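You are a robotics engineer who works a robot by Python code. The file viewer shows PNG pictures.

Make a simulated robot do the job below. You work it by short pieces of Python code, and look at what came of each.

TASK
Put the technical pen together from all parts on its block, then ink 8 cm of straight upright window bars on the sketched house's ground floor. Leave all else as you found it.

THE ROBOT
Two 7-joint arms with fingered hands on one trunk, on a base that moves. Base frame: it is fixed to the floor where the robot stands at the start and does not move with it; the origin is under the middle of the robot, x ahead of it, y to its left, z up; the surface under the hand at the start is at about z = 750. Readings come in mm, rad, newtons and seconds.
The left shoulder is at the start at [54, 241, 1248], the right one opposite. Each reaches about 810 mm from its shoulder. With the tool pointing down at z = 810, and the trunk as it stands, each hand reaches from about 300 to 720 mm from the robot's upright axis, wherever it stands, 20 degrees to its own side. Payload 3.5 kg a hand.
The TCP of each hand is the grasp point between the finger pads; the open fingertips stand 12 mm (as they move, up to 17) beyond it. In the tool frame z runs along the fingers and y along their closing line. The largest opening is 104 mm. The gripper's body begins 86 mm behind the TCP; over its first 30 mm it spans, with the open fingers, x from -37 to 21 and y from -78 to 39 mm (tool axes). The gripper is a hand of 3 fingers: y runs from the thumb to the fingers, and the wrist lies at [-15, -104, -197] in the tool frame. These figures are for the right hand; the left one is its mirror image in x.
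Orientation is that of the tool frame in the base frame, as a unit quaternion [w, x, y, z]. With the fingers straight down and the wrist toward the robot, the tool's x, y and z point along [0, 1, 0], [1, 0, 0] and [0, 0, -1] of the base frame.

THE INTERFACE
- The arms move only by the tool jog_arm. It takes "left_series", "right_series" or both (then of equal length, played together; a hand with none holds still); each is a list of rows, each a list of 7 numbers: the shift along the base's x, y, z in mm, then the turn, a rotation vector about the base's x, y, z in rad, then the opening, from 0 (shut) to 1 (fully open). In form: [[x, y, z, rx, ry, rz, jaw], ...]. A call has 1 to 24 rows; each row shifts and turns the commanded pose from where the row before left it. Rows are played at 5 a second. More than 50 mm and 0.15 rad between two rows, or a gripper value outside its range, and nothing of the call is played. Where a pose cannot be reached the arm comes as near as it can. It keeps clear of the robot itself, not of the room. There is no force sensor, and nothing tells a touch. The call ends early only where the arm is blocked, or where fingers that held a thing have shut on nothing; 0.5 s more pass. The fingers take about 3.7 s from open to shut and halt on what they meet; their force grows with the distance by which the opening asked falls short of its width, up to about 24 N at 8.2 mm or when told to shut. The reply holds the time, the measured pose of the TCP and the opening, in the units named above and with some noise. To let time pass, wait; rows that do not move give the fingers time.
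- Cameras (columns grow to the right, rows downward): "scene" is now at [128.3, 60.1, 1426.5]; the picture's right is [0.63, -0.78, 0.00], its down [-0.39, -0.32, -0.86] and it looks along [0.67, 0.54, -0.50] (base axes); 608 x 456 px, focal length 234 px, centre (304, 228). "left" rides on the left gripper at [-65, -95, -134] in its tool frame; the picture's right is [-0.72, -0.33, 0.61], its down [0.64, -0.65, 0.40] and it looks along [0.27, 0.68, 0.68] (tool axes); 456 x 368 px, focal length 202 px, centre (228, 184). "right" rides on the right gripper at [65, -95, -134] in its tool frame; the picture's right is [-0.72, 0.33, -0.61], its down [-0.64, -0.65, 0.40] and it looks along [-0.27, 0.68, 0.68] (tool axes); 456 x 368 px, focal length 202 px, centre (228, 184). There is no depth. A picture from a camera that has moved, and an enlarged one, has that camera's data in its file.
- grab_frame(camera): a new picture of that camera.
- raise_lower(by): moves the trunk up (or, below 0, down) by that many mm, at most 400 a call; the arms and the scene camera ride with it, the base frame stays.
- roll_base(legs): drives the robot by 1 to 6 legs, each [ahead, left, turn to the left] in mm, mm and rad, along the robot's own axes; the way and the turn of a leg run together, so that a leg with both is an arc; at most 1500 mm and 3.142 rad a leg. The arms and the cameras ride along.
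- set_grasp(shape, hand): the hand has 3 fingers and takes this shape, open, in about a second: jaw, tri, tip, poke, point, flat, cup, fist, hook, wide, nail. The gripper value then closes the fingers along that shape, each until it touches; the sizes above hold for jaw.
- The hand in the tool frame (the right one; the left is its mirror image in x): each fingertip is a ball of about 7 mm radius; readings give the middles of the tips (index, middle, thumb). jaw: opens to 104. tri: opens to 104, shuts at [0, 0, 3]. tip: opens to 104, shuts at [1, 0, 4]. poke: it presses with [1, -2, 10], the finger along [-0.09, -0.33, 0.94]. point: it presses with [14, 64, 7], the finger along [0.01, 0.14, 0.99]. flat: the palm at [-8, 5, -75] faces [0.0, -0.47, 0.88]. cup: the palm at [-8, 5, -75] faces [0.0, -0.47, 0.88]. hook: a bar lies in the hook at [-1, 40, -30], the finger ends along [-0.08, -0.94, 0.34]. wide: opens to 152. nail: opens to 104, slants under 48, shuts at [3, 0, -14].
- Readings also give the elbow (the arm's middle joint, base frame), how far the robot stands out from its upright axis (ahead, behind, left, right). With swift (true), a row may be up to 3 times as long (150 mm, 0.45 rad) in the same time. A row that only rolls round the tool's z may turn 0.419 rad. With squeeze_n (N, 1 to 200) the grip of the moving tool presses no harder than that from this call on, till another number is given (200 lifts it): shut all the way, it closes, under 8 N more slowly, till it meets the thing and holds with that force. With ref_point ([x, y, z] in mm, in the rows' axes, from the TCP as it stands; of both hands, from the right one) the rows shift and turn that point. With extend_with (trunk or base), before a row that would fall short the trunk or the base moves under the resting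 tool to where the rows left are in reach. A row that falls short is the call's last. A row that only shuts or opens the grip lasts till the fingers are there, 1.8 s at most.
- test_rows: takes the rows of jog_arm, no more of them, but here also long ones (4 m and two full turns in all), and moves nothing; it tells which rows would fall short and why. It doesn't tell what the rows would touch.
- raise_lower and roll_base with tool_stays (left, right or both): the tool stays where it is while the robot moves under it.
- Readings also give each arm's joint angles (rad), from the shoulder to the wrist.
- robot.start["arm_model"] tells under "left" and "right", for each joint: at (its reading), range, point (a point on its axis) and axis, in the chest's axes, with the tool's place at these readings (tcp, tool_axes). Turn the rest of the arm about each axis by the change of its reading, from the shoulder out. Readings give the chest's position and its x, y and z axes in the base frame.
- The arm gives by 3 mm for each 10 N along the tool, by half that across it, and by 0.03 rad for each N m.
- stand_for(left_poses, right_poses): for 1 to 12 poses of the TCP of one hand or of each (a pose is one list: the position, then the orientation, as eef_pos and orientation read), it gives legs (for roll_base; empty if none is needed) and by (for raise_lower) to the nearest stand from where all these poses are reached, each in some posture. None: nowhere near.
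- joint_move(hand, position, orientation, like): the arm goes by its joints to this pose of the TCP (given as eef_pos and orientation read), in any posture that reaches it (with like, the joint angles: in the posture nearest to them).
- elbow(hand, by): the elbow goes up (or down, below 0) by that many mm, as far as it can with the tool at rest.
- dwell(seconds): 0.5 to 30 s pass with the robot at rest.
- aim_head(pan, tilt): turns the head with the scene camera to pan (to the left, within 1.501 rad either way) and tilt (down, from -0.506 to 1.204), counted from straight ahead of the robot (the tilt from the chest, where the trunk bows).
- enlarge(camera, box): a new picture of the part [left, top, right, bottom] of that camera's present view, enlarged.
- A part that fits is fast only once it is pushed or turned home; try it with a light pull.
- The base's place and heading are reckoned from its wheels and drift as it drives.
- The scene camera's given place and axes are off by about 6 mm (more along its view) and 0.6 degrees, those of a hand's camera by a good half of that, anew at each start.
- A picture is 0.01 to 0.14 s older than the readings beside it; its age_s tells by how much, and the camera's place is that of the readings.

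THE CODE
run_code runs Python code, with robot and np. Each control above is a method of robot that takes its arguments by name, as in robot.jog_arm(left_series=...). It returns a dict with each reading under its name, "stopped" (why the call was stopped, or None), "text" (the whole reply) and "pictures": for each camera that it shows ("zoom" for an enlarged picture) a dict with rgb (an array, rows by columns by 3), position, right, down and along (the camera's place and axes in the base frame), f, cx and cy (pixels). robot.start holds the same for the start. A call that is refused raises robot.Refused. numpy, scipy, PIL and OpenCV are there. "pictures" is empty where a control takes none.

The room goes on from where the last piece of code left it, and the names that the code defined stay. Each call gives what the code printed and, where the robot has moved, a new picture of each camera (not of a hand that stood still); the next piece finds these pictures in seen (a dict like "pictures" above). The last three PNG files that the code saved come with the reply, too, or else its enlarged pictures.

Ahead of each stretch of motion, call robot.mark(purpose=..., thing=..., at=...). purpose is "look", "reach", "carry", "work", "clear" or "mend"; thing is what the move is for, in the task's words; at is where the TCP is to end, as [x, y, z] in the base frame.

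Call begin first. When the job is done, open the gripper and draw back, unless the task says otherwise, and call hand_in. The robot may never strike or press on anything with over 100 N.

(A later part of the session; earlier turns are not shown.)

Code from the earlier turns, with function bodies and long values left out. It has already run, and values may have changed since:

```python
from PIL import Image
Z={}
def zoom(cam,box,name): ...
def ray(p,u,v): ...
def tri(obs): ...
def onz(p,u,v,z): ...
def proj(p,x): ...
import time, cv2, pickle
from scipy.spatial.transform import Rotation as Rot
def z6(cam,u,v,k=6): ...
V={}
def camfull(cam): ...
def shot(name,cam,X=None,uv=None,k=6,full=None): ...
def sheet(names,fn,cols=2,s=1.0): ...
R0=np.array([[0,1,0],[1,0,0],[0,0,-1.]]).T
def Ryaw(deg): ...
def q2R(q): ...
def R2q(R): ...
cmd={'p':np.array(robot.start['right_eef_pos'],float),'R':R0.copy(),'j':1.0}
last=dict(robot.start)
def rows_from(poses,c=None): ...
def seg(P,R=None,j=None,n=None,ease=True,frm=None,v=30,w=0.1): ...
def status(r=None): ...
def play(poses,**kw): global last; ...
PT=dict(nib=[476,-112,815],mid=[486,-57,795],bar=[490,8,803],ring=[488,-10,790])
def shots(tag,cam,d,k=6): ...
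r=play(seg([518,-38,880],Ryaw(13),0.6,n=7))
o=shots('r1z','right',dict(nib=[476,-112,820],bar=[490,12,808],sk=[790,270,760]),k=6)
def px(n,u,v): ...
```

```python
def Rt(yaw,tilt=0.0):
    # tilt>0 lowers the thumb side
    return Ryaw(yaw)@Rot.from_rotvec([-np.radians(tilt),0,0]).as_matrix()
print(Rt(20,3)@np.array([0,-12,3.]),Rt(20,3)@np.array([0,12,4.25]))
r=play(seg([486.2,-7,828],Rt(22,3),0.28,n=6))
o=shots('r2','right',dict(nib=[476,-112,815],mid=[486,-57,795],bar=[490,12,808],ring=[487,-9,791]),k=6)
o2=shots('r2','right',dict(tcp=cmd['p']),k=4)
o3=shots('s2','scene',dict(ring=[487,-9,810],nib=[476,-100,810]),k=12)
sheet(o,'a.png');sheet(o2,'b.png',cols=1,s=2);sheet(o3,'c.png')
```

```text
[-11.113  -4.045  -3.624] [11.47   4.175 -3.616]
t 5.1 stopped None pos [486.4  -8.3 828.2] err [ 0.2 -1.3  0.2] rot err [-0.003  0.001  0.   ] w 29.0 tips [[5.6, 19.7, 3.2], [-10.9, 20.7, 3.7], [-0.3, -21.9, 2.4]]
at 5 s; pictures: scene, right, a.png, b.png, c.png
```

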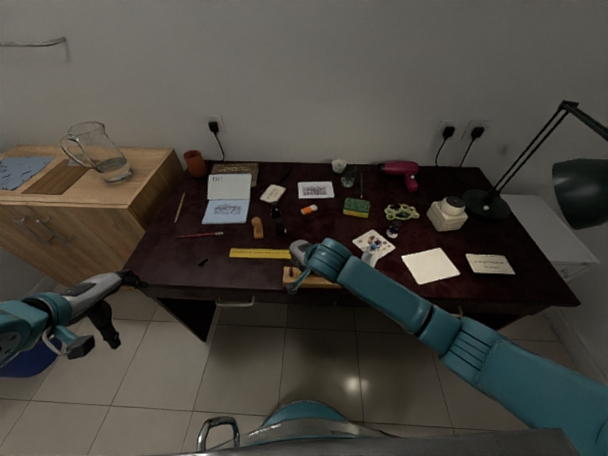

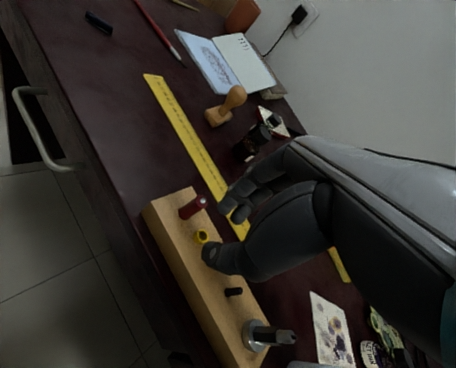

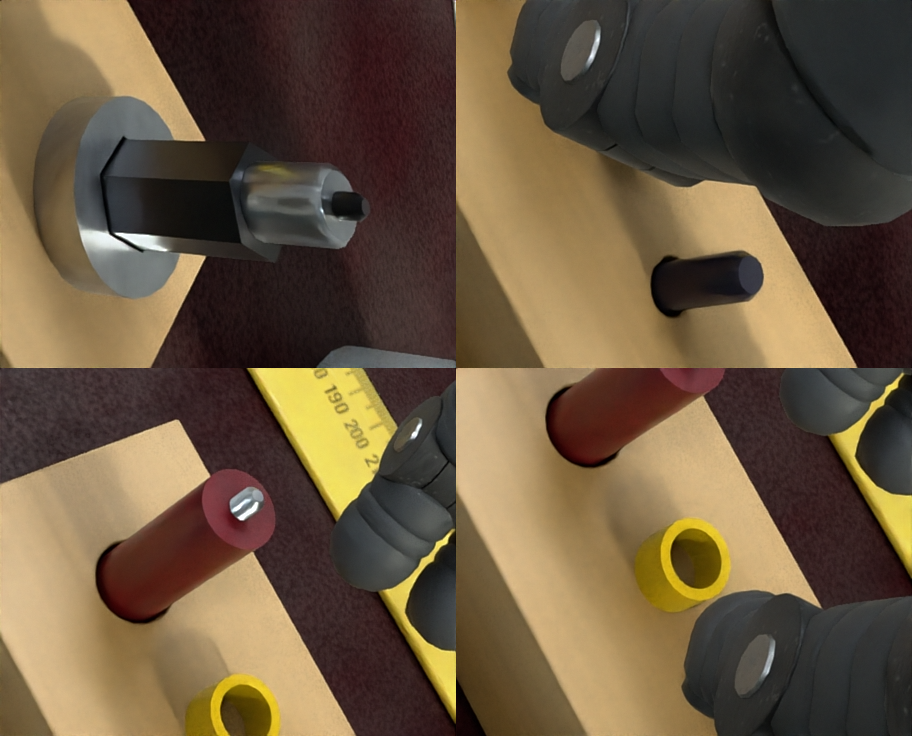

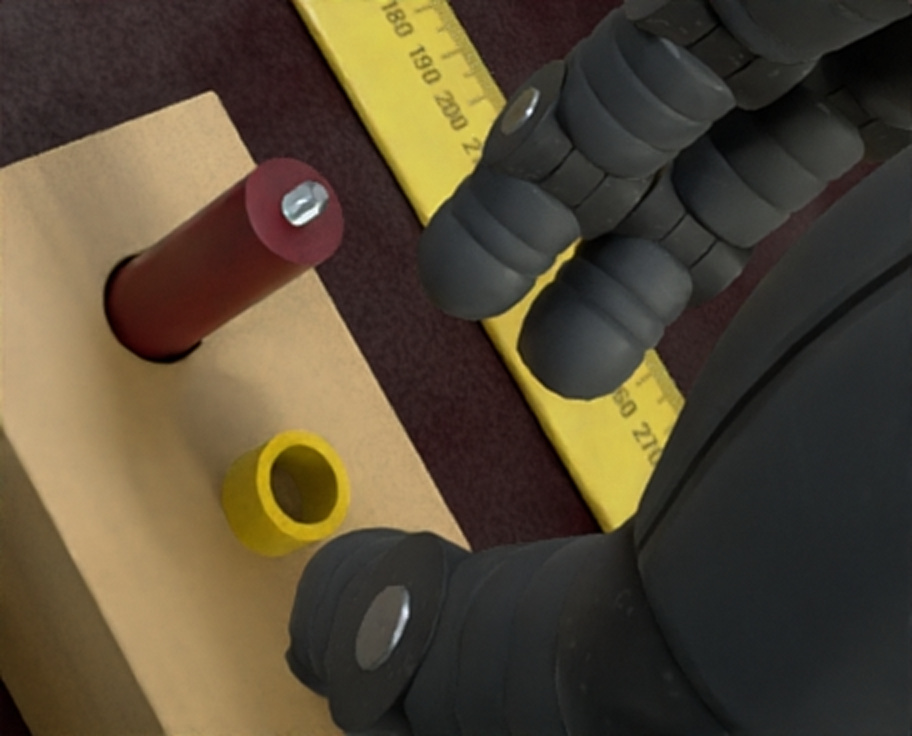

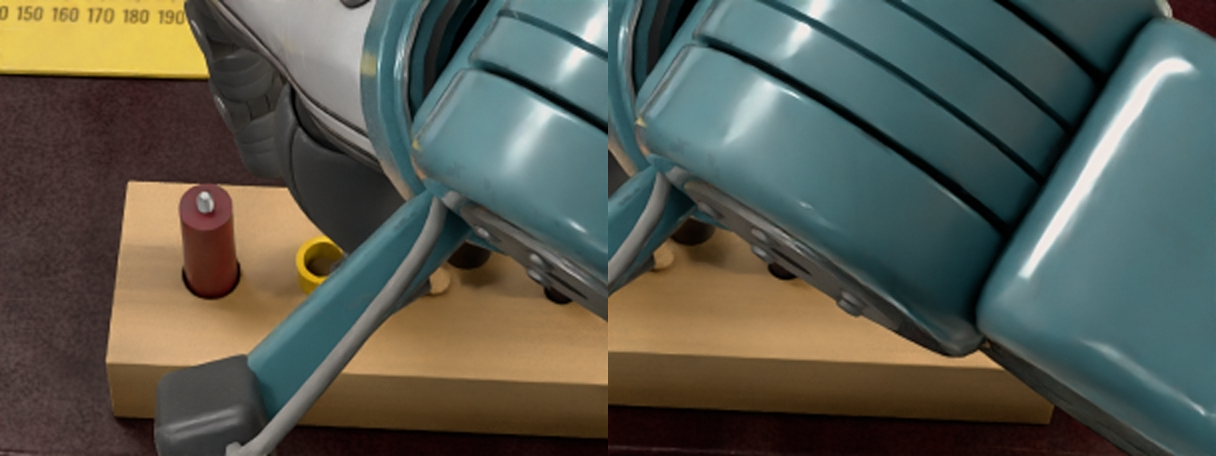

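```python
lib='''
from scipy.optimize import least_squares
from scipy import ndimage as ndi
def camR(p): 
    M=np.array([p['right'],p['down'],p['along']],float).T
    U,_,Wt=np.linalg.svd(M);return U@Wt
def P2(o,Rc,p,X):
    d=(np.atleast_2d(X)-o)@Rc
    return np.c_[p['cx']+p['f']*d[:,0]/d[:,2],p['cy']+p['f']*d[:,1]/d[:,2]]
def frame(ax):
    ax=np.array(ax,float);ax=ax/np.linalg.norm(ax);a=np.array([1.,0,0])-ax*ax[0]
    if np.linalg.norm(a)<0.2: a=np.array([0,1.,0])-ax*ax[1]
    a/=np.linalg.norm(a);return a,np.cross(ax,a),ax
def circ(c,r,ax=(0,0,1),n=36):
    a,b,_=frame(ax);t=np.arange(n)*2*np.pi/n
    return np.array(c)+r*(np.outer(np.cos(t),a)+np.outer(np.sin(t),b)), -np.outer(np.sin(t),a)+np.outer(np.cos(t),b)
def line(a,b,n=12):
    a,b=np.array(a,float),np.array(b,float);s=(np.arange(n)+0.7)/(n+0.4)
    return a+np.outer(s,b-a),np.tile((b-a)/np.linalg.norm(b-a),(n,1))
def sil(o,a,b,r,n=10):
    a,b=np.array(a,float),np.array(b,float);ax=(b-a)/np.linalg.norm(b-a);d=o-a;d=d-ax*(d@ax);D=np.linalg.norm(d);u=d/D;w=np.cross(ax,u)
    c=r/D;s=np.sqrt(1-c*c)
    return [line(a+r*(c*u+k*s*w),b+r*(c*u+k*s*w),n) for k in (1,-1)]
def ballsil(o,c,r,n=36):
    d=o-c;D=np.linalg.norm(d);u=d/D
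    return circ(c+u*r*r/D,r*np.sqrt(1-(r/D)**2),u,n)
def inside(X,solids,m=0.12):
    out=np.zeros(X.shape[:-1],bool)
    for a,b,r0,r1 in solids:
        a=np.array(a,float);b=np.array(b,float);L=np.linalg.norm(b-a);ax=(b-a)/L;d=X-a;h=d@ax;rr=np.sqrt(np.maximum((d*d).sum(-1)-h*h,0))
        out|=(h>m*0.3)&(h<L-m*0.3)&(rr<r0+(r1-r0)*h/L-m)
    return out
def visible(o,X,solids):
    d=o-X;d/=np.linalg.norm(d,axis=1)[:,None];s=np.r_[np.arange(0.3,10,0.25),np.arange(10,90,0.8)]
    return ~inside(X[:,None]+d[:,None]*s[None,:,None],solids).any(1)
_G={}
def prep(p):
    k=id(p['rgb'])
    if k not in _G: _G[k]=(p['rgb'],ndi.gaussian_filter(p['rgb'].astype(float),(0.9,0.9,0)))
    return _G[k][1]
def search(p,uv,nn,rad):
    I=prep(p);s=np.arange(-rad-1,rad+1.01,0.25);tt=np.c_[-nn[:,1],nn[:,0]]
    val=0
    for k in (-1.5,0,1.5):
        Q=uv[:,None]+nn[:,None]*s[None,:,None]+k*tt[:,None]-0.5
        val=val+np.stack([ndi.map_coordinates(I[...,c],[Q[...,1],Q[...,0]],order=1,mode='nearest') for c in range(3)],-1)/3
    g=np.linalg.norm(val[:,8:]-val[:,:-8],axis=-1)/2;ss=s[4:-4]
    pk=np.zeros_like(g,bool);pk[:,1:-1]=(g[:,1:-1]>=g[:,2:])&(g[:,1:-1]>=g[:,:-2])
    sc=np.where(pk,np.sqrt(g)*np.exp(-0.5*(ss/(rad*0.9))**2),0);i=sc.argmax(1);j=np.arange(len(i))
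    return uv+nn*ss[i][:,None],np.where(sc[j,i]>0,g[j,i],0)
def match(p,o,Rc,X,T,vis,rad,gmin=2.5,mask=None):
    uv=P2(o,Rc,p,X);t=P2(o,Rc,p,X+0.01*T)-uv;t/=np.linalg.norm(t,axis=1)[:,None]+1e-12;nn=np.c_[t[:,1],-t[:,0]]
    H,W=p['rgb'].shape[:2];ok=vis&(uv[:,0]>5)&(uv[:,0]<W-5)&(uv[:,1]>5)&(uv[:,1]<H-5)
    if mask is not None:
        M=np.zeros((H,W),np.uint8)
        for poly in mask: cv2.fillPoly(M,[np.array(poly,np.int32)],1)
        ii=np.where(ok)[0];ok[ii[M[uv[ii,1].astype(int),uv[ii,0].astype(int)]>0]]=False
    idx=np.where(ok)[0]
    if len(idx)==0: return idx,np.zeros((0,2)),np.zeros((0,2))
    m,g=search(p,uv[idx],nn[idx],rad);k=g>gmin
    return idx[k],m[k],nn[idx][k]
def overlay(p,o,Rc,X,s=2,col=(0,255,0),im=None,gam=1.0):
    if im is None: im=cv2.resize((255*(p['rgb']/255.)**gam).astype(np.uint8),None,fx=s,fy=s,interpolation=cv2.INTER_CUBIC)
    for u,v in P2(o,Rc,p,X)*s:
        if 0<=u<im.shape[1] and 0<=v<im.shape[0]: cv2.circle(im,(int(u),int(v)),1,col,-1)
    return im
'''
exec(lib)
M=dict(bx=483.4,by=-46.6,ba=-0.0975,bL=179,bW=50,bz=786,
 rx=486.8,ry=-8.95,ro=6.5,ri=4.7,rz=795.4,
 ax=489.1,ay=18.8,ar=6,az=819.5,asr=1.9,ast=1.0,asz=823.6,ahx=489.3,ahy=18.8,ahr=7,abx=489.1,aby=18.8,
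 cx=493.5,cy=-45.4,cr=6,ct=3.6,cc=798.5,cz=801,
 kx=480.7,ky=-68.2,kr=3.25,kt=2.2,kc=802.4,kz=803.4,kbx=480.7,kby=-68.2,
 nx=476.4,ny=-111.75,sx=476.4,sy=-111.75,sr=12,sz=796,hR=6.6,ha=0.0,hz=818,pr=4.2,pt=3.3,pc=831,pz=832.5,nr=1.3,nt=0.8,nz=836.7)
def model(M,o,solid=False,parts='brackn'):
    C=[];S=[];m=M;bz=m['bz']
    if 'b' in parts:
        u=np.array([np.cos(m['ba']),np.sin(m['ba']),0]);w=np.array([-u[1],u[0],0]);c=np.array([m['bx'],m['by'],bz])
        K=[c+a*u*m['bW']/2+b*w*m['bL']/2 for a,b in ((1,1),(1,-1),(-1,-1),(-1,1))]
        for i in range(4): C.append(line(K[i],K[(i+1)%4],60 if i%2==0 else 20))
    if 'r' in parts:
        A=lambda z:(m['rx'],m['ry'],z)
        C+=[circ(A(m['rz']),m['ro']),circ(A(m['rz']),m['ri']),circ(A(bz),m['ro'])]+sil(o,A(bz),A(m['rz']),m['ro'],4);S.append((A(bz),A(m['rz']),m['ro'],m['ro']))
    if 'a' in parts:
        A=lambda z:(m['ax'],m['ay'],z);B=(m['abx'],m['aby'],bz)
        C+=[circ(A(m['az']),m['ar']),circ(A(m['asz']),m['ast'],n=12),circ((m['ahx'],m['ahy'],bz),m['ahr'])]+sil(o,B,A(m['az']),m['ar'],12)+sil(o,A(m['az']),A(m['asz']-1),m['asr'],3)
        S+=[(B,A(m['az']),m['ar'],m['ar']),(A(m['az']),A(m['asz']),m['asr'],m['asr'])]
    if 'c' in parts:
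        A=lambda z:(m['cx'],m['cy'],z)
        C+=[circ(A(m['cz']),m['ct'],n=24),circ(A(m['cc']),m['cr']),circ(A(bz),m['cr'])]+sil(o,A(bz),A(m['cc']),m['cr'],5);S+=[(A(bz),A(m['cc']),m['cr'],m['cr']),(A(m['cc']),A(m['cz']),m['cr'],m['ct'])]
    if 'k' in parts:
        A=lambda z:(m['kx'],m['ky'],z);B=(m['kbx'],m['kby'],bz)
        C+=[circ(A(m['kz']),m['kt'],n=20),circ(A(m['kc']),m['kr'],n=20)]+sil(o,B,A(m['kc']),m['kr'],10);S+=[(B,A(m['kc']),m['kr'],m['kr']),(A(m['kc']),A(m['kz']),m['kr'],m['kt'])]
    if 'n' in parts or 's' in parts:
        B=lambda z:(m['sx'],m['sy'],z);A=lambda z:(m['nx'],m['ny'],z)
        C+=[circ(B(m['sz']),m['sr'],n=48),circ(B(bz),m['sr'],n=48)];S+=[(B(bz),B(m['sz']),m['sr'],m['sr']),(A(m['sz']),A(m['hz']),m['hR']*0.93,m['hR']*0.86),(A(m['hz']),A(m['pc']),m['pr'],m['pr'])]
    if 'n' in parts:
        Hx=[np.array(A(m['hz']))+m['hR']*np.array([np.cos(m['ha']+i*np.pi/3),np.sin(m['ha']+i*np.pi/3),0]) for i in range(7)]
        C+=[line(Hx[i],Hx[i+1],6) for i in range(6)]
        C+=[circ(A(m['pz']),m['pt'],n=24),circ(A(m['nz']),m['nt'],n=12),circ(A(m['pz']),m['nr'],n=12)]+sil(o,A(m['hz']),A(m['pc']),m['pr'],8)+sil(o,A(m['pz']),A(m['nz']-0.6),m['nr'],4)
        S+=[(A(m['pc']),A(m['pz']),m['pr'],m['pt']),(A(m['pz']),A(m['nz']-0.4),m['nr'],m['nr'])]
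    X=np.vstack([c[0] for c in C]);T=np.vstack([c[1] for c in C])
    return (X,T,S) if solid else (X,T)
for uv in ((388,337),(443,259),(404,441)):
    x=onz(V['r1z_nib'],uv[0]/2,uv[1]/2,818);d=x[:2]-[476.4,-111.75];print(x,np.linalg.norm(d),np.arctan2(d[1],d[0])%(np.pi/3))
M['ha']=-0.1
ims=[]
for n in ('r1z_nib','r1z_bar','r2_nib','r2_bar'):
    p=V[n];o=np.array(p['position']);X,T,S=model(M,o,True);ims.append(overlay(p,o,camR(p),X[visible(o,X,S)],s=1.4))
sheet(ims,'a.png')
```

```text
[ 474.433 -106.813  818.   ] 5.314540999189541 0.9026625332313756
[ 481.399 -107.695  818.   ] 6.436825886530144 0.6816007951740104
[ 470.223 -112.434  818.   ] 6.214256702151833 0.11027842833322477
at 5 s; pictures: a.png
```

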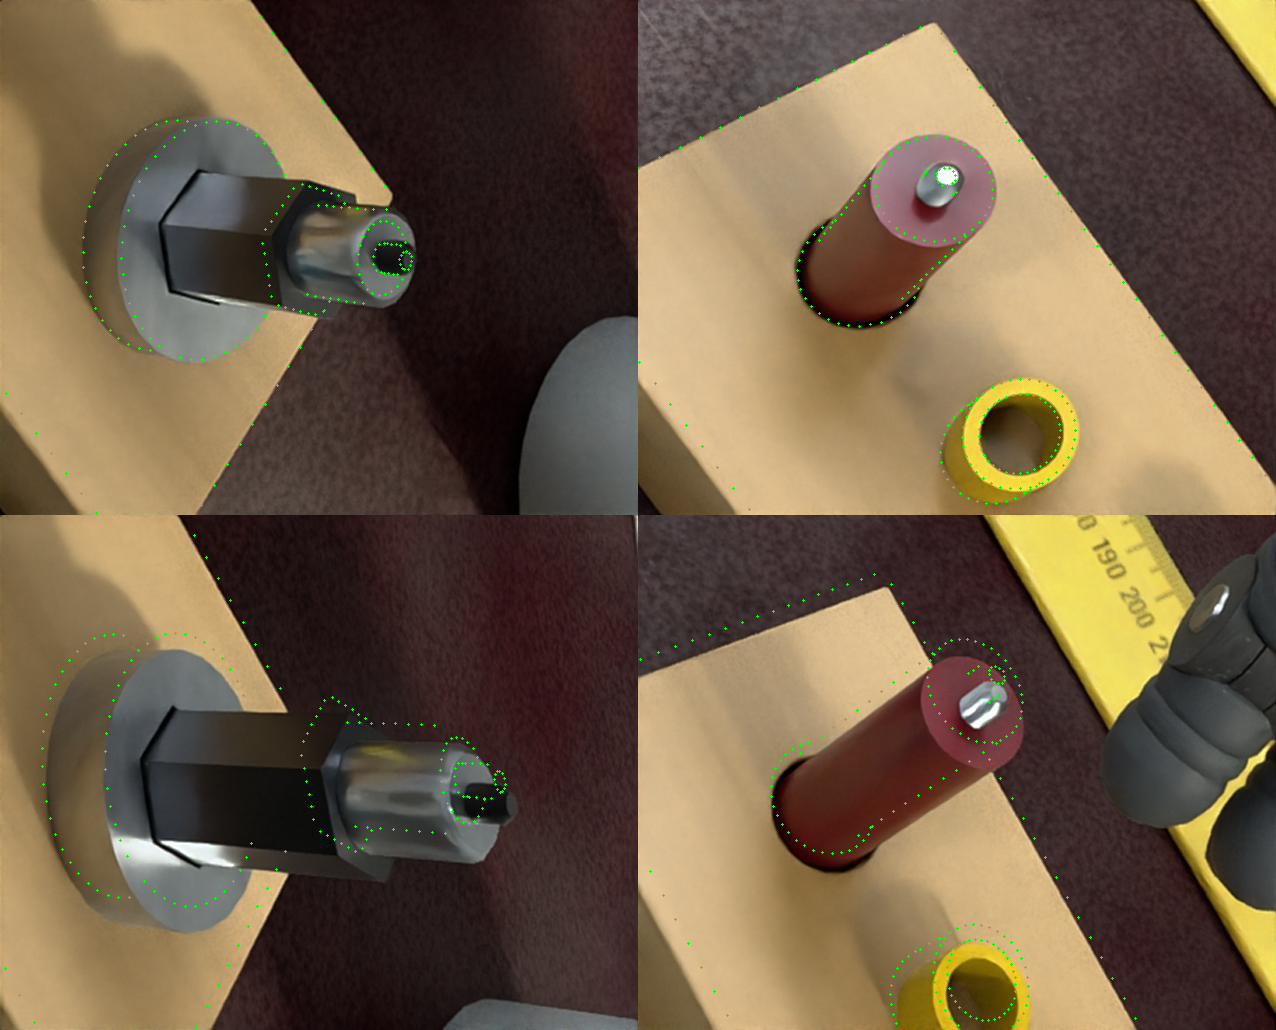

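```python
def vtag(n): return n.split('_')[0].rstrip('z')
DP={}   # per-view correction: [dx,dy,dz, rx,ry,rz(mrad)] in base frame
def pose(n,dp=None):
    p=V[n];d=DP.get(vtag(n),np.zeros(6)) if dp is None else dp
    return np.array(p['position'])+d[:3],Rot.from_rotvec(d[3:]*1e-3).as_matrix()@camR(p)
pts={'ring':[('r0_mid',53,98),('r1z_bar',274,310.5),('r2_ring',696-456,560-368),('s0_b1',314,198)],
'stud':[('r0_bar',56,195),('r1z_bar',220.5,125),('r2_bar',255,499-368),('s0_b1',156,114)],
'cap':[('r0_mid',278,160),('r1_mid',228,126),('s0_b2',59,141)],
'cart':[('r0_mid',335,293),('r1_mid',257,232),('r2_mid',750-456,274),('s0_b2',188,185)],
'nip':[('r0_nib',308.5,227.5),('r1z_nib',292,186),('r2_nib',365,208),('s0_b2',446,104)],
'FL':[('r0_bar',126,27),('r1z_bar',212,16),('r2_bar',178,420-368),('s0_b1',53,94)],
'FR':[('r0_nib',423,123),('r1z_nib',282,141),('s0_b2',539,132)]}
tags=['r0','r1','r2','s0']
X0=np.array([tri([px(*o) for o in v[:2]])[0] for v in pts.values()])
sig=dict(r0=[1.5]*3+[4]*3,r1=[1.5]*3+[4]*3,r2=[1.5]*3+[4]*3,s0=[6]*3+[10]*3)
def f(x):
    Xs=x[:21].reshape(-1,3);d={t:x[21+6*i:27+6*i] for i,t in enumerate(tags)};res=[]
    for X,obs in zip(Xs,pts.values()):
        for n,u,v in obs: res+=list((P2(*pose(n,d[vtag(n)]),V[n],X)[0]-[u,v])/1.0)
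    for t in tags: res+=list(d[t]/sig[t])
    return res
s=least_squares(f,np.r_[X0.ravel(),np.zeros(24)])
print(s.x[:21].reshape(-1,3));print(s.x[21:].reshape(-1,6));print(np.abs(s.fun).max())
for i,t in enumerate(tags): DP[t]=s.x[21+6*i:27+6*i].copy()
Xs=s.x[:21].reshape(-1,3)
def pc(n):
    o,Rc=pose(n);return dict(V[n],position=o,right=Rc[:,0],down=Rc[:,1],along=Rc[:,2])
for ob in ([('r0_nib',243,220),('r1z_nib',194,168.5),('r2_nib',229,182)],[('r0_nib',272,176),('r1z_nib',221.5,129.5),('r2_nib',250,143)],[('r0_nib',255,260),('r1z_nib',202,220.5),('r2_nib',239,243)]):
    x,e=tri([(pc(n),u,v) for n,u,v in ob]);d=x[:2]-Xs[4,:2];print(x,e,np.linalg.norm(d),np.arctan2(d[1],d[0])%(np.pi/3))
print(tri([(pc('r1_bar'),18,519-368),(pc('s0_b1'),26,335)]),tri([(pc('r1_nib'),156,363),(pc('s0_b2'),554,378)]))
```

```text
[[ 486.262   -9.914  796.104]
 [ 488.661   17.993  823.893]
 [ 492.884  -45.918  802.343]
 [ 480.081  -68.322  806.436]
 [ 475.727 -111.61   838.559]
 [ 516.216   38.751  787.418]
 [ 498.734 -137.578  788.465]]
[[-0.358 -0.408 -0.974 -0.65   0.373 -0.364]
 [-0.677 -0.744 -0.27  -1.1   -1.988  1.719]
 [ 1.059  1.145  0.814  0.541  0.112 -1.294]
 [-0.389  0.11   6.897  1.379  4.352  4.149]]
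2.147368631271661
[ 473.029 -105.675  821.525] [0.21, 0.14, 0.14] 6.518920581899475 0.9503346811819464
[ 479.717 -106.176  821.849] [0.11, 0.23, 0.14] 6.74127057062502 0.9375538113090602
[ 469.145 -111.409  821.   ] [0.19, 0.12, 0.24] 6.585474056662723 1.0166804853962872
(array([465.388,  43.481, 787.937]), [0.15, 0.15]) (array([ 448.338, -132.553,  787.936]), [0.0, 0.0])
at 5 s; pictures: none, as the robot has not moved
```

```python
M.update(bx=482.2,by=-47.0,ba=-0.098,bL=177,bW=51,bz=787.9,rx=486.26,ry=-9.9,rz=796.3,ax=488.66,ay=18,az=820,asz=823.9,ahx=488.7,ahy=18,abx=488.7,aby=18,
 cx=492.9,cy=-45.9,cz=802.3,cc=799.8,kx=480.1,ky=-68.3,kbx=480.1,kby=-68.3,kz=806.4,kc=805.4,nx=475.7,ny=-111.6,sx=475.7,sy=-111.6,sz=797.5,hz=821.5,ha=-0.098,pc=833,pz=834.5,nz=838.5)
MASK={'r2_mid':[[(0,0),(456,0),(456,235),(150,190),(40,100)]],'r2_ring':[[(220,368),(225,260),(260,215),(456,215),(456,368)],[(315,0),(456,0),(456,140),(320,70)]],'r2_bar':[[(325,180),(400,20),(456,0),(456,300),(330,230)]],
 'r1_mid':[[(310,150),(350,95),(456,95),(456,260),(320,205)]],'r1_nib':[[(155,0),(456,0),(456,80),(280,85),(165,30)]]}
names=['r0_nib','r0_mid','r0_bar','r1_nib','r1_mid','r1_bar','r1z_nib','r1z_bar','r2_nib','r2_mid','r2_bar','r2_ring','s0_b1','s0_b2']
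def BA(names,keys,tags,rads,parts='brackn',verbose=True):
    for rad in rads:
        Mt={}
        for n in names:
            o,Rc=pose(n);X,T,S=model(M,o,True,parts);Mt[n]=match(V[n],o,Rc,X,T,visible(o,X,S),rad,mask=MASK.get(n))
        x0=np.r_[[M[k] for k in keys],np.concatenate([DP.get(t,np.zeros(6)) for t in tags]) if tags else []];nk=len(keys)
        def f(x):
            m=dict(M);m.update(zip(keys,x[:nk]));d={t:x[nk+6*i:nk+6+6*i] for i,t in enumerate(tags)};res=[];cache={}
            for n in names:
                o,Rc=pose(n,d.get(vtag(n)));idx,mm,nn=Mt[n]
                if vtag(n) not in cache: cache[vtag(n)]=model(m,o,False,parts)[0]
                res.append(((P2(o,Rc,V[n],cache[vtag(n)][idx])-mm)*nn).sum(1))
            res+=[d[t]/sig.get(t,[1.5]*3+[4]*3) for t in tags];res.append((x[:nk]-x0[:nk])/2.0)
            return np.concatenate(res)
        s=least_squares(f,x0,loss='soft_l1',f_scale=0.6,max_nfev=12)
        M.update(zip(keys,s.x[:nk]))
        for i,t in enumerate(tags): DP[t]=s.x[nk+6*i:nk+6+6*i].copy()
        if verbose: print(rad,len(s.fun),np.median(np.abs(s.fun)))
BA(names,list(M),tags,[7,5,3,2.5])
print({k:round(float(v),2) for k,v in M.items()});print(DP)
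def show(ns,fn,parts='brackn',s=1.4,extra=None,gam=1.0):
    ims=[]
    for n in ns:
        o,Rc=pose(n);X,T,S=model(M,o,True,parts);im=overlay(V[n],o,Rc,X[visible(o,X,S)],s=s,gam=gam)
        if extra is not None: im=overlay(V[n],o,Rc,extra(o),s=s,col=(255,0,255),im=im)
        ims.append(im)
    sheet(ims,fn,cols=min(2,len(ims)))
show(['r1z_nib','r1_mid','r2_nib','r2_bar'],'a.png')
def tipsW(n):
    rd=V[n]['rd'];return rd['p']+rd['tips']@q2R(rd['q']).T
p=V['r2_tcp'];o=np.array(p['position'])
im=overlay(p,o,camR(p),np.vstack([ballsil(o,c,7)[0] for c in tipsW('r2_tcp')]),gam=0.7)
Image.fromarray(im).save('b.png')
```

```text
7 3660 0.2658153822357202
5 3647 0.25221582029812356
3 3608 0.249240059553044
2.5 3575 0.248187889170779
{'bx': 482.62, 'by': -46.74, 'ba': -0.1, 'bL': 177.44, 'bW': 51.18, 'bz': 788.2, 'rx': 487.01, 'ry': -9.73, 'ro': 6.65, 'ri': 4.84, 'rz': 796.18, 'ax': 489.09, 'ay': 18.09, 'ar': 6.48, 'az': 819.87, 'asr': 1.92, 'ast': 0.99, 'asz': 824.81, 'ahx': 489.11, 'ahy': 18.05, 'ahr': 7.33, 'abx': 489.12, 'aby': 18.09, 'cx': 493.37, 'cy': -45.82, 'cr': 6.43, 'ct': 3.92, 'cc': 800.05, 'cz': 803.06, 'kx': 480.56, 'ky': -68.37, 'kr': 3.54, 'kt': 2.55, 'kc': 804.49, 'kz': 806.96, 'kbx': 480.56, 'kby': -68.42, 'nx': 476.24, 'ny': -111.61, 'sx': 476.21, 'sy': -111.57, 'sr': 12.26, 'sz': 797.24, 'hR': 6.85, 'ha': -0.1, 'hz': 821.8, 'pr': 4.51, 'pt': 3.77, 'pc': 833.05, 'pz': 834.69, 'nr': 1.49, 'nt': 0.92, 'nz': 838.86}
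{'r0': array([-0.62 , -0.112, -1.178, -1.08 , -2.491,  0.092]), 'r1': array([-0.7  , -0.63 ,  0.084,  0.193, -4.259,  0.104]), 'r2': array([ 0.623,  1.166,  0.307, -0.052, -5.806, -0.559]), 's0': array([-1.383, -0.943,  7.511,  3.886,  2.695,  3.519])}
at 5 s; pictures: a.png, b.png
```

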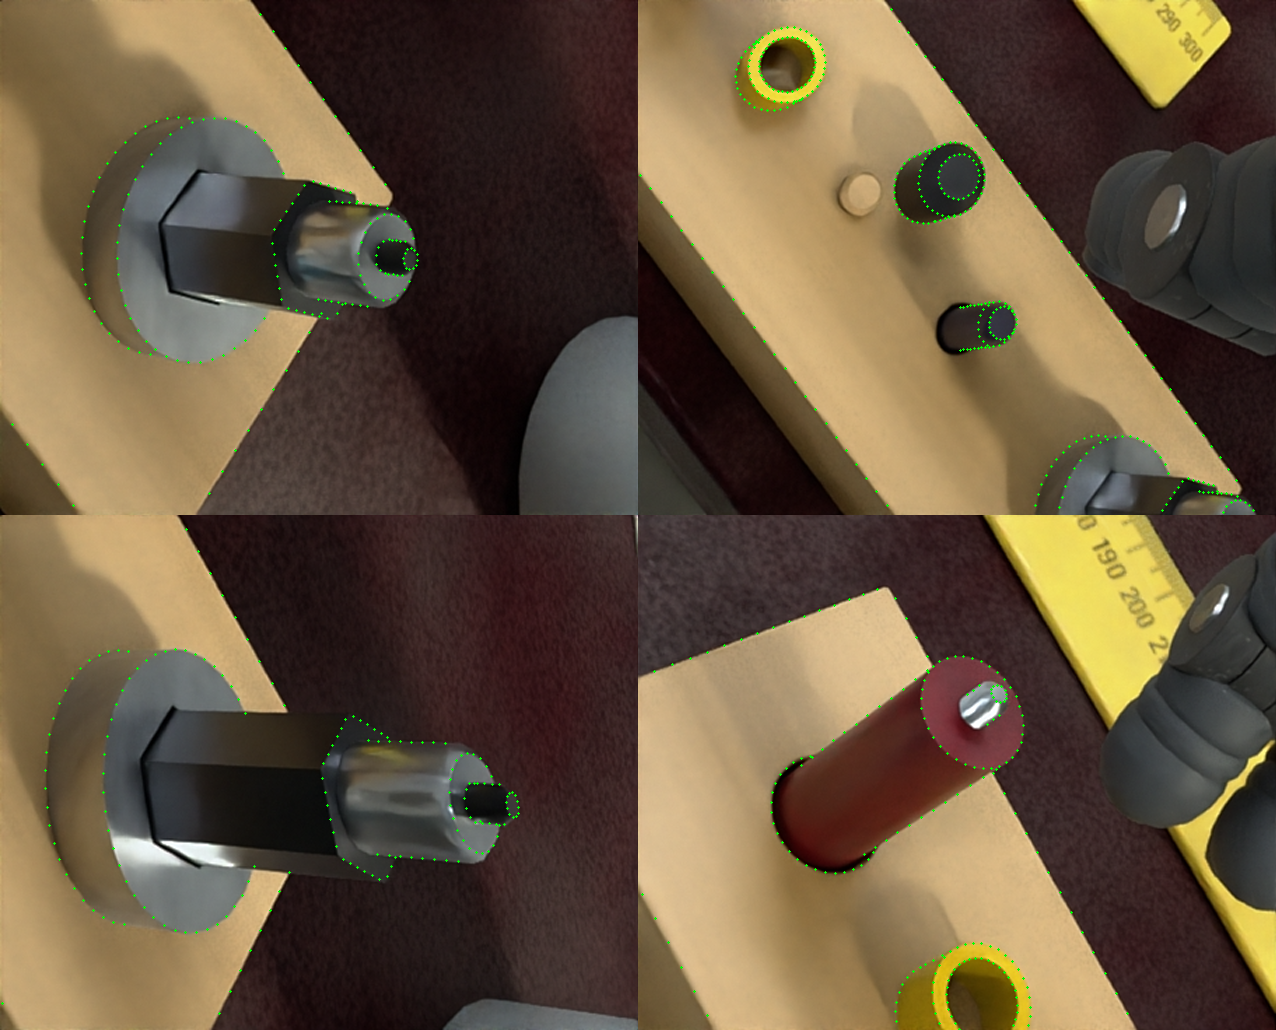

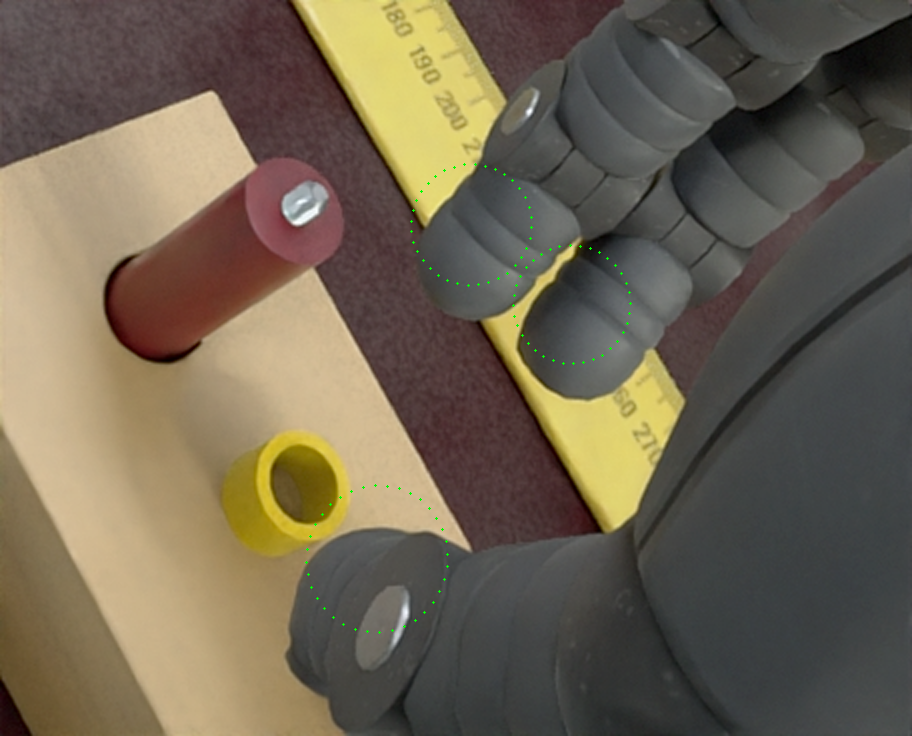

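```python
ims=[]
for n in ('r0_fing','r0_thumb','r1_mid'):
    p=V[n];o=np.array(p['position'])
    ims.append(overlay(p,o,camR(p),np.vstack([ballsil(o,c,7)[0] for c in tipsW(n)]),gam=0.6,s=2))
sheet(ims[:2],'a.png');sheet(ims[2:],'b.png',cols=1)
for n in ('r0_nib','r1_nib','r2_nib'):
    p=V[n];rd=p['rd'];R=q2R(rd['q']);print(R.T@(p['position']-rd['p']));print((R.T@camR(p)).T)
```

```text
[  62.9  -95.4 -133.7]
[[-0.719  0.326 -0.613]
 [-0.641 -0.652  0.405]
 [-0.268  0.684  0.678]]
[  64.285  -93.957 -134.503]
[[-0.718  0.327 -0.614]
 [-0.642 -0.653  0.402]
 [-0.27   0.683  0.679]]
[  64.602  -95.863 -134.014]
[[-0.721  0.326 -0.612]
 [-0.64  -0.653  0.405]
 [-0.268  0.683  0.679]]
at 5 s; pictures: a.png, b.png
```

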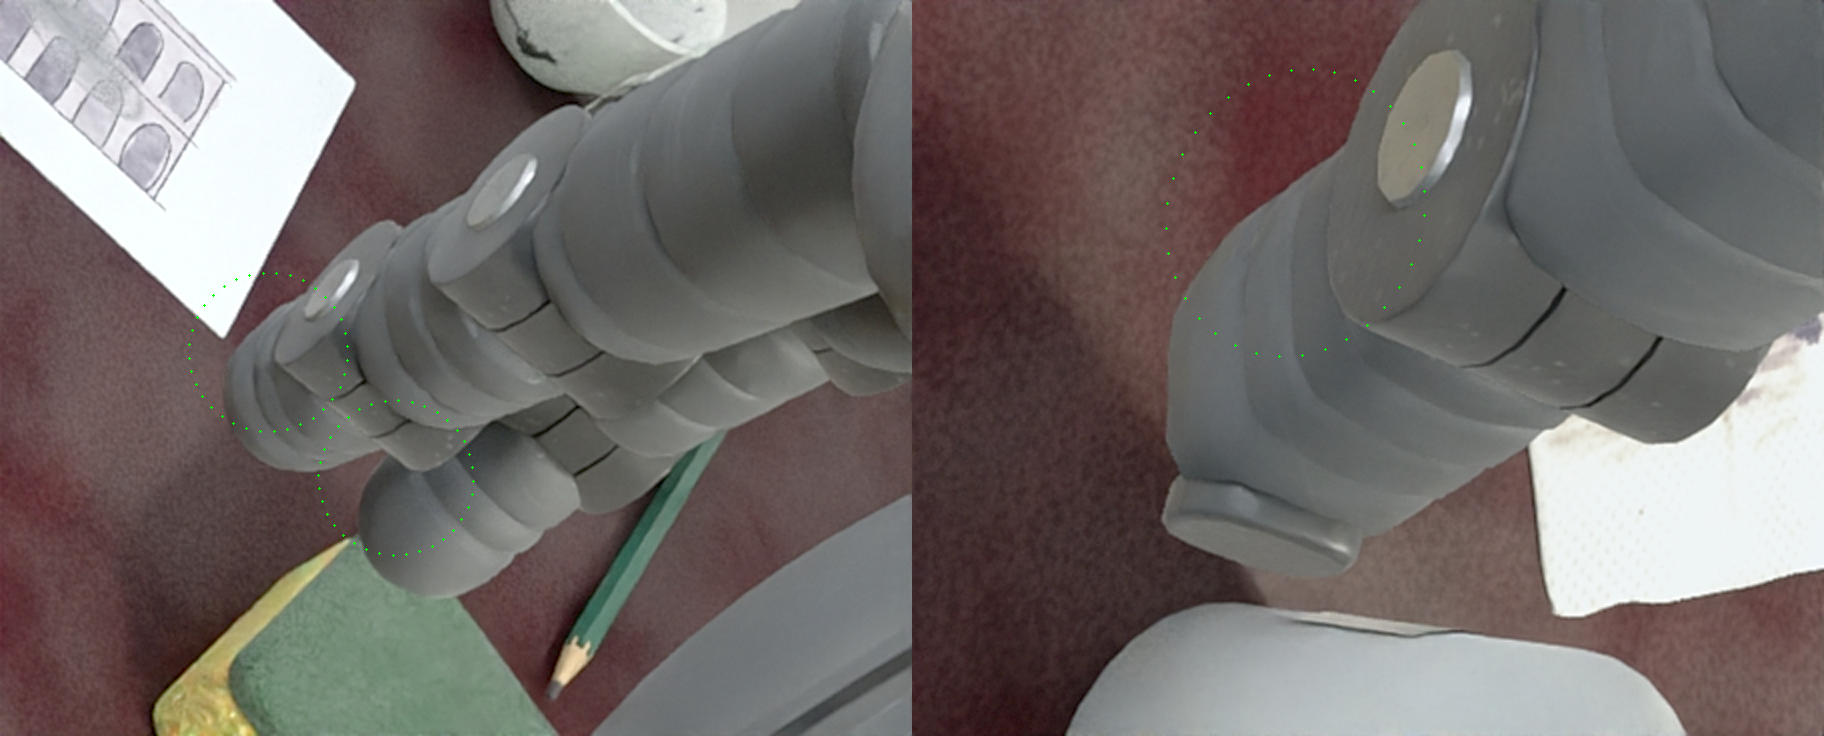

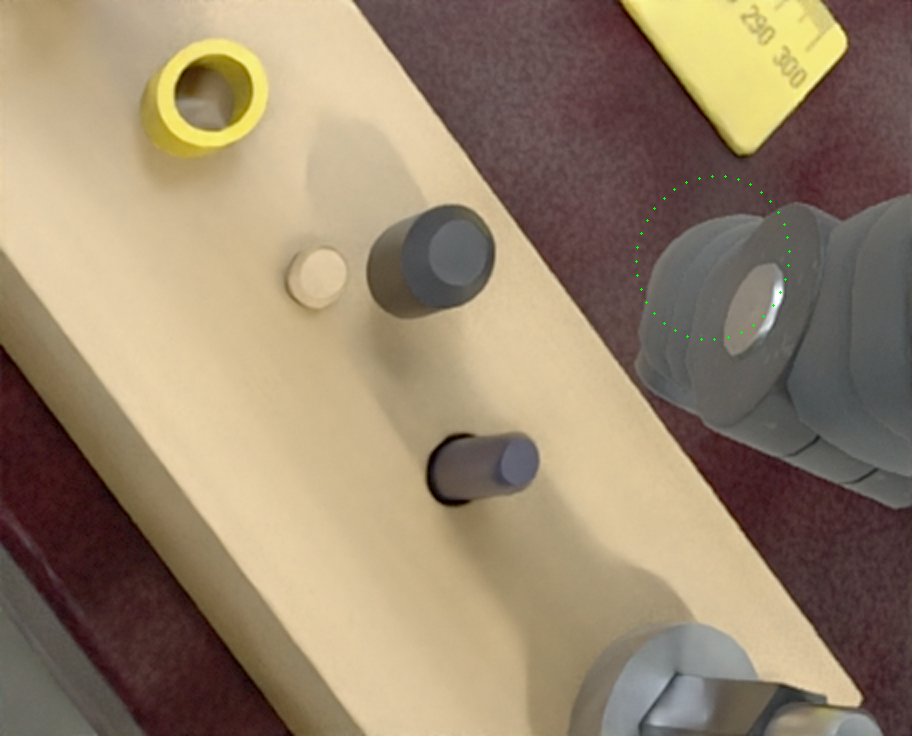

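```python
CM={'r0':(np.array([570.7,-93.2,973.7]),R0),'r1':(np.array([518,-38,880.]),Ryaw(13)),'r2':(cmd['p'].copy(),cmd['R'].copy())}
for t in CM:
    n=t+'_nib';o,Rc=pose(n);P,R=CM[t];rd=V[n]['rd'];Rr=q2R(rd['q'])
    print(t,'fit-cmd',R.T@(o-P),'fit-read',Rr.T@(o-rd['p']),'given-cmd',R.T@(V[n]['position']-P))
    Rn=R0.T@camR(V['r0_nib'])
    print('   rot fit-cmd',1e3*Rot.from_matrix(R.T@Rc@Rn.T).as_rotvec(),'fit-read',1e3*Rot.from_matrix(Rr.T@Rc@Rn.T).as_rotvec(),'given-cmd',1e3*Rot.from_matrix(R.T@camR(V[n])@Rn.T).as_rotvec())
# fingertip balls in the camera frame, from their outlines
I3=np.eye(3);O=np.zeros(3)
def fitball(n,u,v,D,a0,a1,r=7):
    p=V[n];d=np.array([(u-p['cx'])/p['f'],(v-p['cy'])/p['f'],1]);c=d/np.linalg.norm(d)*D
    for rad in (5,3,2):
        X,T=ballsil(O,c,r,90);uv=P2(O,I3,p,X)-P2(O,I3,p,c);ang=(np.degrees(np.arctan2(uv[:,1],uv[:,0]))-a0)%360
        idx,mm,nn=match(p,O,I3,X,T,ang<(a1-a0)%360,rad,gmin=1.5)
        def f(x):
            cc=np.array([x[0],x[1],1]);cc=cc/np.linalg.norm(cc)*D
            return ((P2(O,I3,p,ballsil(O,cc,x[2],90)[0][idx])-mm)*nn).sum(1)
        s=least_squares(f,[c[0]/c[2],c[1]/c[2],r],loss='soft_l1',f_scale=0.5);c=np.array([s.x[0],s.x[1],1]);c=c/np.linalg.norm(c)*D;r=s.x[2]
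    print(n,P2(O,I3,p,c),'r',round(r,2),'n',len(idx),np.median(np.abs(s.fun)).round(2));return c/D
tc=np.array([65,-95,-134.])
TB=[]
for n,i,u,v,a0,a1 in (('r2_tcp',0,239,130,70,220),('r2_tcp',1,289,170,70,220),('r0_fing',0,151,195,80,220),('r0_fing',1,219,260,70,220),('r2_tcp',2,185,302,190,280),('r1_mid',2,361,149,180,280)):
    tp=V[n]['rd']['tips'][i];TB.append((tp,fitball(n,u,v,np.linalg.norm(tp-tc),a0,a1),i))
```

```text
r0 fit-cmd [  62.788  -96.02  -132.522] fit-read [  62.788  -96.02  -132.522] given-cmd [  62.9  -95.4 -133.7]
   rot fit-cmd [-2.491 -1.08  -0.092] fit-read [-2.491 -1.08  -0.092] given-cmd [0. 0. 0.]
r1 fit-cmd [  62.776  -96.45  -134.584] fit-read [  63.829  -94.78  -134.593] given-cmd [  63.232  -95.627 -134.5  ]
   rot fit-cmd [-7.227  0.681  0.779] fit-read [-2.536 -3.052  0.495] given-cmd [-3.034  1.449  0.887]
r2 fit-cmd [  64.471  -94.822 -134.554] fit-read [  65.449  -94.834 -134.273] given-cmd [  63.623  -95.851 -134.3  ]
   rot fit-cmd [-1.744 -3.411  1.457] fit-read [-4.168 -0.915  1.807] given-cmd [ 3.62  -1.166  1.008]
r2_tcp [[237.674 130.282]] r 6.86 n 37 0.26
r2_tcp [[289.979 169.542]] r 7.12 n 36 0.36
r0_fing [[150.784 196.384]] r 6.96 n 35 0.23
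r0_fing [[218.167 260.032]] r 7.04 n 38 0.26
r2_tcp [[185.649 303.878]] r 7.58 n 22 0.05
r1_mid [[365.065 152.824]] r 7.75 n 25 0.25
at 5 s; pictures: none, as the robot has not moved
```

```python
Rn=np.array([[-0.7193,0.3262,-0.6131],[-0.641,-0.6527,0.404],[-0.2685,0.6835,0.6787]]).T
U,_,Wt=np.linalg.svd(Rn);Rn=U@Wt
VIEWS={'r0':'r0_nib','r1':'r1_nib','r2':'r2_nib'}
HE={}
def handeye(verbose=True):
    def unpack(x): return tc+x[:3],Rot.from_rotvec(x[3:6]*1e-3).as_matrix()@Rn,x[6:9],Rot.from_rotvec([0,0,x[9]*1e-3]).as_matrix(),1+x[10]*1e-3,x[11:14]
    c0=np.array([480,-60,800.])
    def f(x):
        t,Rh,w,Rw,sc,e=unpack(x);res=[x[:3]/3,x[3:6]/6,e/1.0,[x[10]/20]]
        for tag,n in VIEWS.items():
            o,Rc=pose(n);o=c0+w+sc*Rw@(o-c0);Rc=Rw@Rc;RT=Rc@Rh.T;PT_=o-RT@t;rd=V[n]['rd']
            P,R=CM[tag];Rg=camR(V[n])@Rn.T
            res+=[(PT_-P-e)/0.7,Rot.from_matrix(RT@R.T).as_rotvec()/0.004,(PT_-rd['p'])/0.7,Rot.from_matrix(RT@q2R(rd['q']).T).as_rotvec()/0.002,
                  (PT_+RT@tc-V[n]['position'])/0.7,Rot.from_matrix(RT@Rg.T).as_rotvec()/0.0015]
        for tp,d,i in TB:
            v=Rh.T@(tp-t);res.append((v-d*(v@d))/(0.5 if i<2 else 0.7))
        return np.concatenate(res)
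    s=least_squares(f,np.zeros(14));t,Rh,w,Rw,sc,e=unpack(s.x)
    HE.update(t=t,R=Rh,w=w,Rw=Rw,sc=sc,e=e,c0=c0)
    if verbose: print('x',s.x,'\nsd',np.sqrt(np.diag(np.linalg.inv(s.jac.T@s.jac))),'\nchi',(s.fun**2).sum(),len(s.fun))
    return s
s=handeye()
def W(X): return HE['c0']+HE['w']+HE['sc']*(np.array(X)-HE['c0'])@HE['Rw'].T
print(W([M['rx'],M['ry'],M['bz']]),W([M['nx'],M['ny'],M['nz']]))
print(s.fun[-18:].reshape(-1,3))
# block height, and ruler length as a scale check
x=tri([(pc('r1_bar'),5,551-368),(pc('s0_b1'),38,408)]);print(x,W(x[0]))
```

```text
x [ 0.23   4.509  4.532 -3.914 -1.407 -4.315  5.578  1.271 -6.814  4.54
 11.463 -0.165 -0.981  0.129] 
sd [0.523 0.812 0.854 0.646 0.652 3.337 0.839 0.458 1.109 3.352 3.023 0.445
 0.446 0.445] 
chi 33.73352715020637 82
[492.441  -7.855 781.247] [ 482.011 -110.949  832.491]
[[ 0.706 -0.838  0.111]
 [ 0.365  0.052 -0.026]
 [-0.611  0.251  0.033]
 [-1.565  0.502  0.143]
 [ 1.285  0.213  0.035]
 [ 0.22  -0.355  0.179]]
(array([466.062,  43.796, 759.682]), [0.29, 0.29]) [471.004  46.192 752.405]
at 5 s; pictures: none, as the robot has not moved
```

```python
def regauge():
    # put the model into the robot's frame
    global M
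    sc=HE['sc'];m=dict(M)
    for a,b in (('bx','by'),('rx','ry'),('ax','ay'),('ahx','ahy'),('abx','aby'),('cx','cy'),('kx','ky'),('kbx','kby'),('nx','ny'),('sx','sy')):
        m[a],m[b]=W([M[a],M[b],800])[:2]
    for k in ('bz','rz','az','asz','cc','cz','kc','kz','sz','hz','pc','pz','nz'): m[k]=W([480,-60,M[k]])[2]
    for k in ('bL','bW','ro','ri','ar','asr','ast','ahr','cr','ct','kr','kt','sr','hR','pr','pt','nr','nt'): m[k]=M[k]*sc
    yw=Rot.from_matrix(HE['Rw']).as_rotvec()[2];m['ba']+=yw;m['ha']+=yw
    for t in list(DP):
        n=[k for k in V if vtag(k)==t][0];o,Rc=pose(n)
        DP[t]=np.r_[W(o)-V[n]['position'],1e3*Rot.from_matrix(HE['Rw']@Rc@camR(V[n]).T).as_rotvec()]
    M.update(m);handeye(False)
regauge();print({k:round(float(v),2) for k,v in M.items()});print(HE)
o=shots('l2','left',dict(bar=[490,10,790],tcp=[490,0,825]),k=6)
o+=shots('l2','left',dict(wide=[490,0,825]),k=3)
sheet(o,'a.png',s=1.4)
```

```text
{'bx': 488.16, 'by': -45.3, 'ba': -0.09, 'bL': 179.47, 'bW': 51.77, 'bz': 781.25, 'rx': 492.44, 'ry': -7.86, 'ro': 6.73, 'ri': 4.9, 'rz': 789.32, 'ax': 494.41, 'ay': 20.3, 'ar': 6.55, 'az': 813.28, 'asr': 1.94, 'ast': 1.0, 'asz': 818.28, 'ahx': 494.43, 'ahy': 20.26, 'ahr': 7.42, 'abx': 494.44, 'aby': 20.29, 'cx': 499.04, 'cy': -44.33, 'cr': 6.5, 'ct': 3.96, 'cc': 793.24, 'cz': 796.28, 'kx': 486.18, 'ky': -67.2, 'kr': 3.58, 'kt': 2.58, 'kc': 797.73, 'kz': 800.23, 'kbx': 486.18, 'kby': -67.25, 'nx': 482.01, 'ny': -110.95, 'sx': 481.99, 'sy': -110.91, 'sr': 12.41, 'sz': 790.4, 'hR': 6.92, 'ha': -0.09, 'hz': 815.24, 'pr': 4.56, 'pt': 3.82, 'pc': 826.61, 'pz': 828.28, 'nr': 1.51, 'nt': 0.93, 'nz': 832.49}
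{'t': array([  65.237,  -90.488, -129.469]), 'R': array([[-0.717, -0.644, -0.266],
       [ 0.327, -0.648,  0.687],
       [-0.616,  0.406,  0.676]]), 'w': array([ 0.014, -0.01 , -0.057]), 'Rw': array([[ 1.,  0.,  0.],
       [-0.,  1., -0.],
       [-0.,  0.,  1.]]), 'sc': np.float64(1.0002591188541095), 'e': array([-0.165, -0.981,  0.129]), 'c0': array([480., -60., 800.])}
at 5 s; pictures: a.png
```

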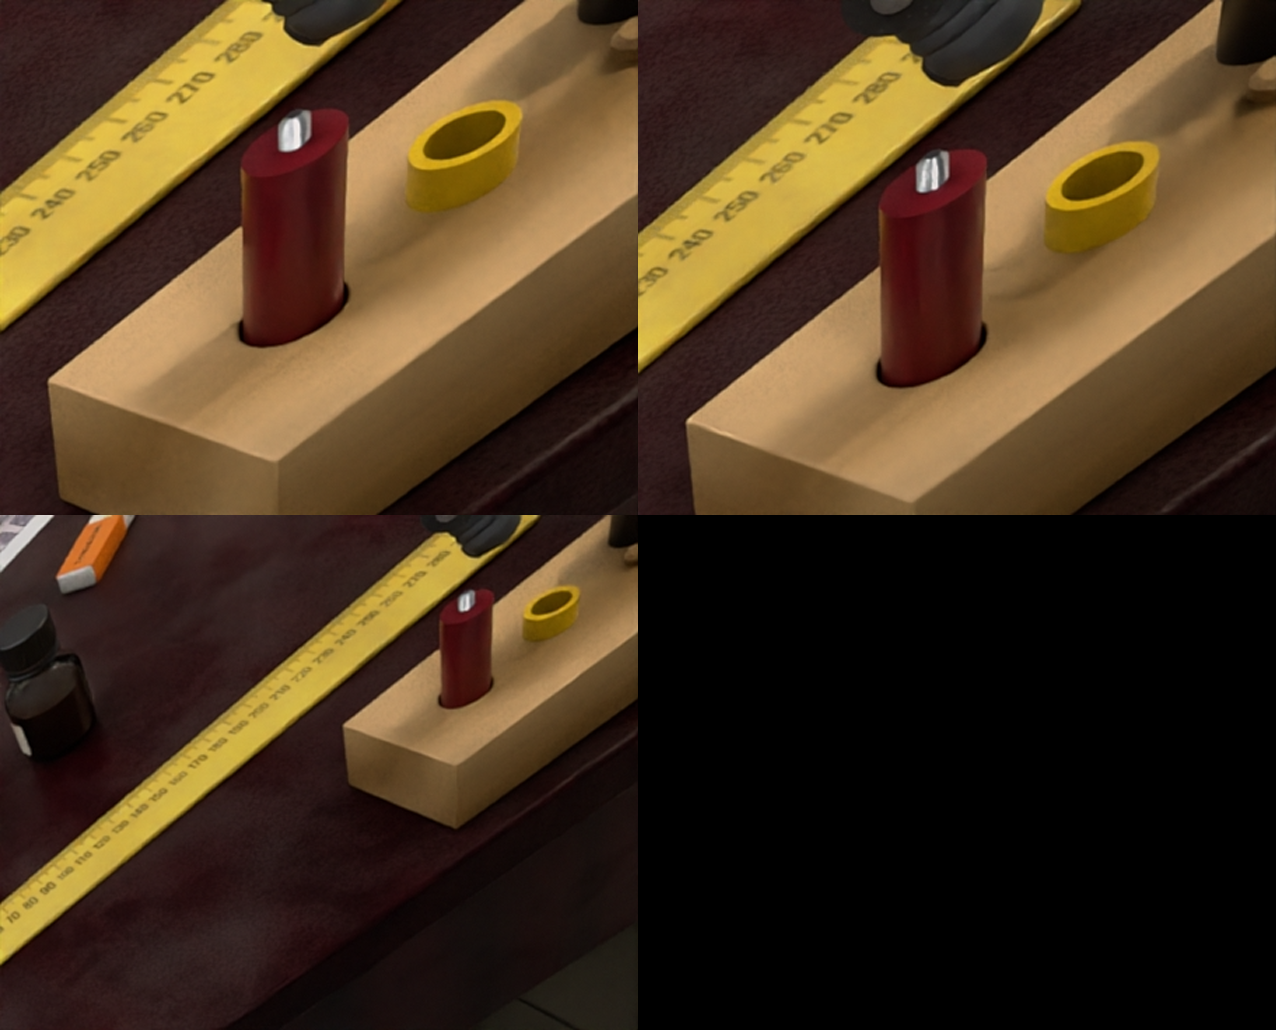

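```python
def initpose(tag,obs,sg=[3,3,3,5,5,5],d0=None):
    d0=np.zeros(6) if d0 is None else d0
    def f(d): return np.r_[np.concatenate([P2(*pose(n,d),V[n],X)[0]-[u,v] for n,u,v,X in obs]),(d-d0)/sg]
    s=least_squares(f,d0);DP[tag]=s.x;print(tag,s.x,np.abs(s.fun).max())
def corner(a,b):
    u=np.array([np.cos(M['ba']),np.sin(M['ba']),0]);w=np.array([-u[1],u[0],0]);return np.array([M['bx'],M['by'],M['bz']])+a*u*M['bW']/2+b*w*M['bL']/2
initpose('l2',[('l2_bar',49/1.4,380/1.4,corner(1,1)),('l2_bar',277/1.4,461/1.4,corner(-1,1)),('l2_bar',464/1.4,134/1.4,[M['rx'],M['ry'],M['rz']]),('l2_bar',295/1.4,116/1.4,[M['ax'],M['ay'],M['asz']])])
sig['l2']=[3,3,3,5,5,5]
BA(['l2_bar','l2_tcp'],[],['l2'],[5,3,2.5],parts='brac');print(DP['l2'])
def toolpose(n):
    o,Rc=pose(n);RT=Rc@HE['R'].T;return o-RT@HE['t'],RT
P,R=toolpose('r2_nib');tw=P+V['r2_nib']['rd']['tips']@R.T;print(P,tw)
show(['l2_tcp'],'a.png',parts='brac',s=2,extra=lambda o:np.vstack([ballsil(o,c,7)[0] for c in tw]),gam=0.6)
```

```text
l2 [-1.172  0.402 -2.658  6.441  0.918 -0.086] 1.288144894586619
5 548 0.24938594164768096
3 548 0.2491313802688539
2.5 548 0.24932700045054138
[-0.677 -0.36  -6.587  2.195 -2.686  0.525]
[486.079  -8.11  827.809] [[502.383   4.501 825.611]
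 [509.505 -10.419 825.186]
 [466.023 -16.528 824.294]]
at 5 s; pictures: a.png
```

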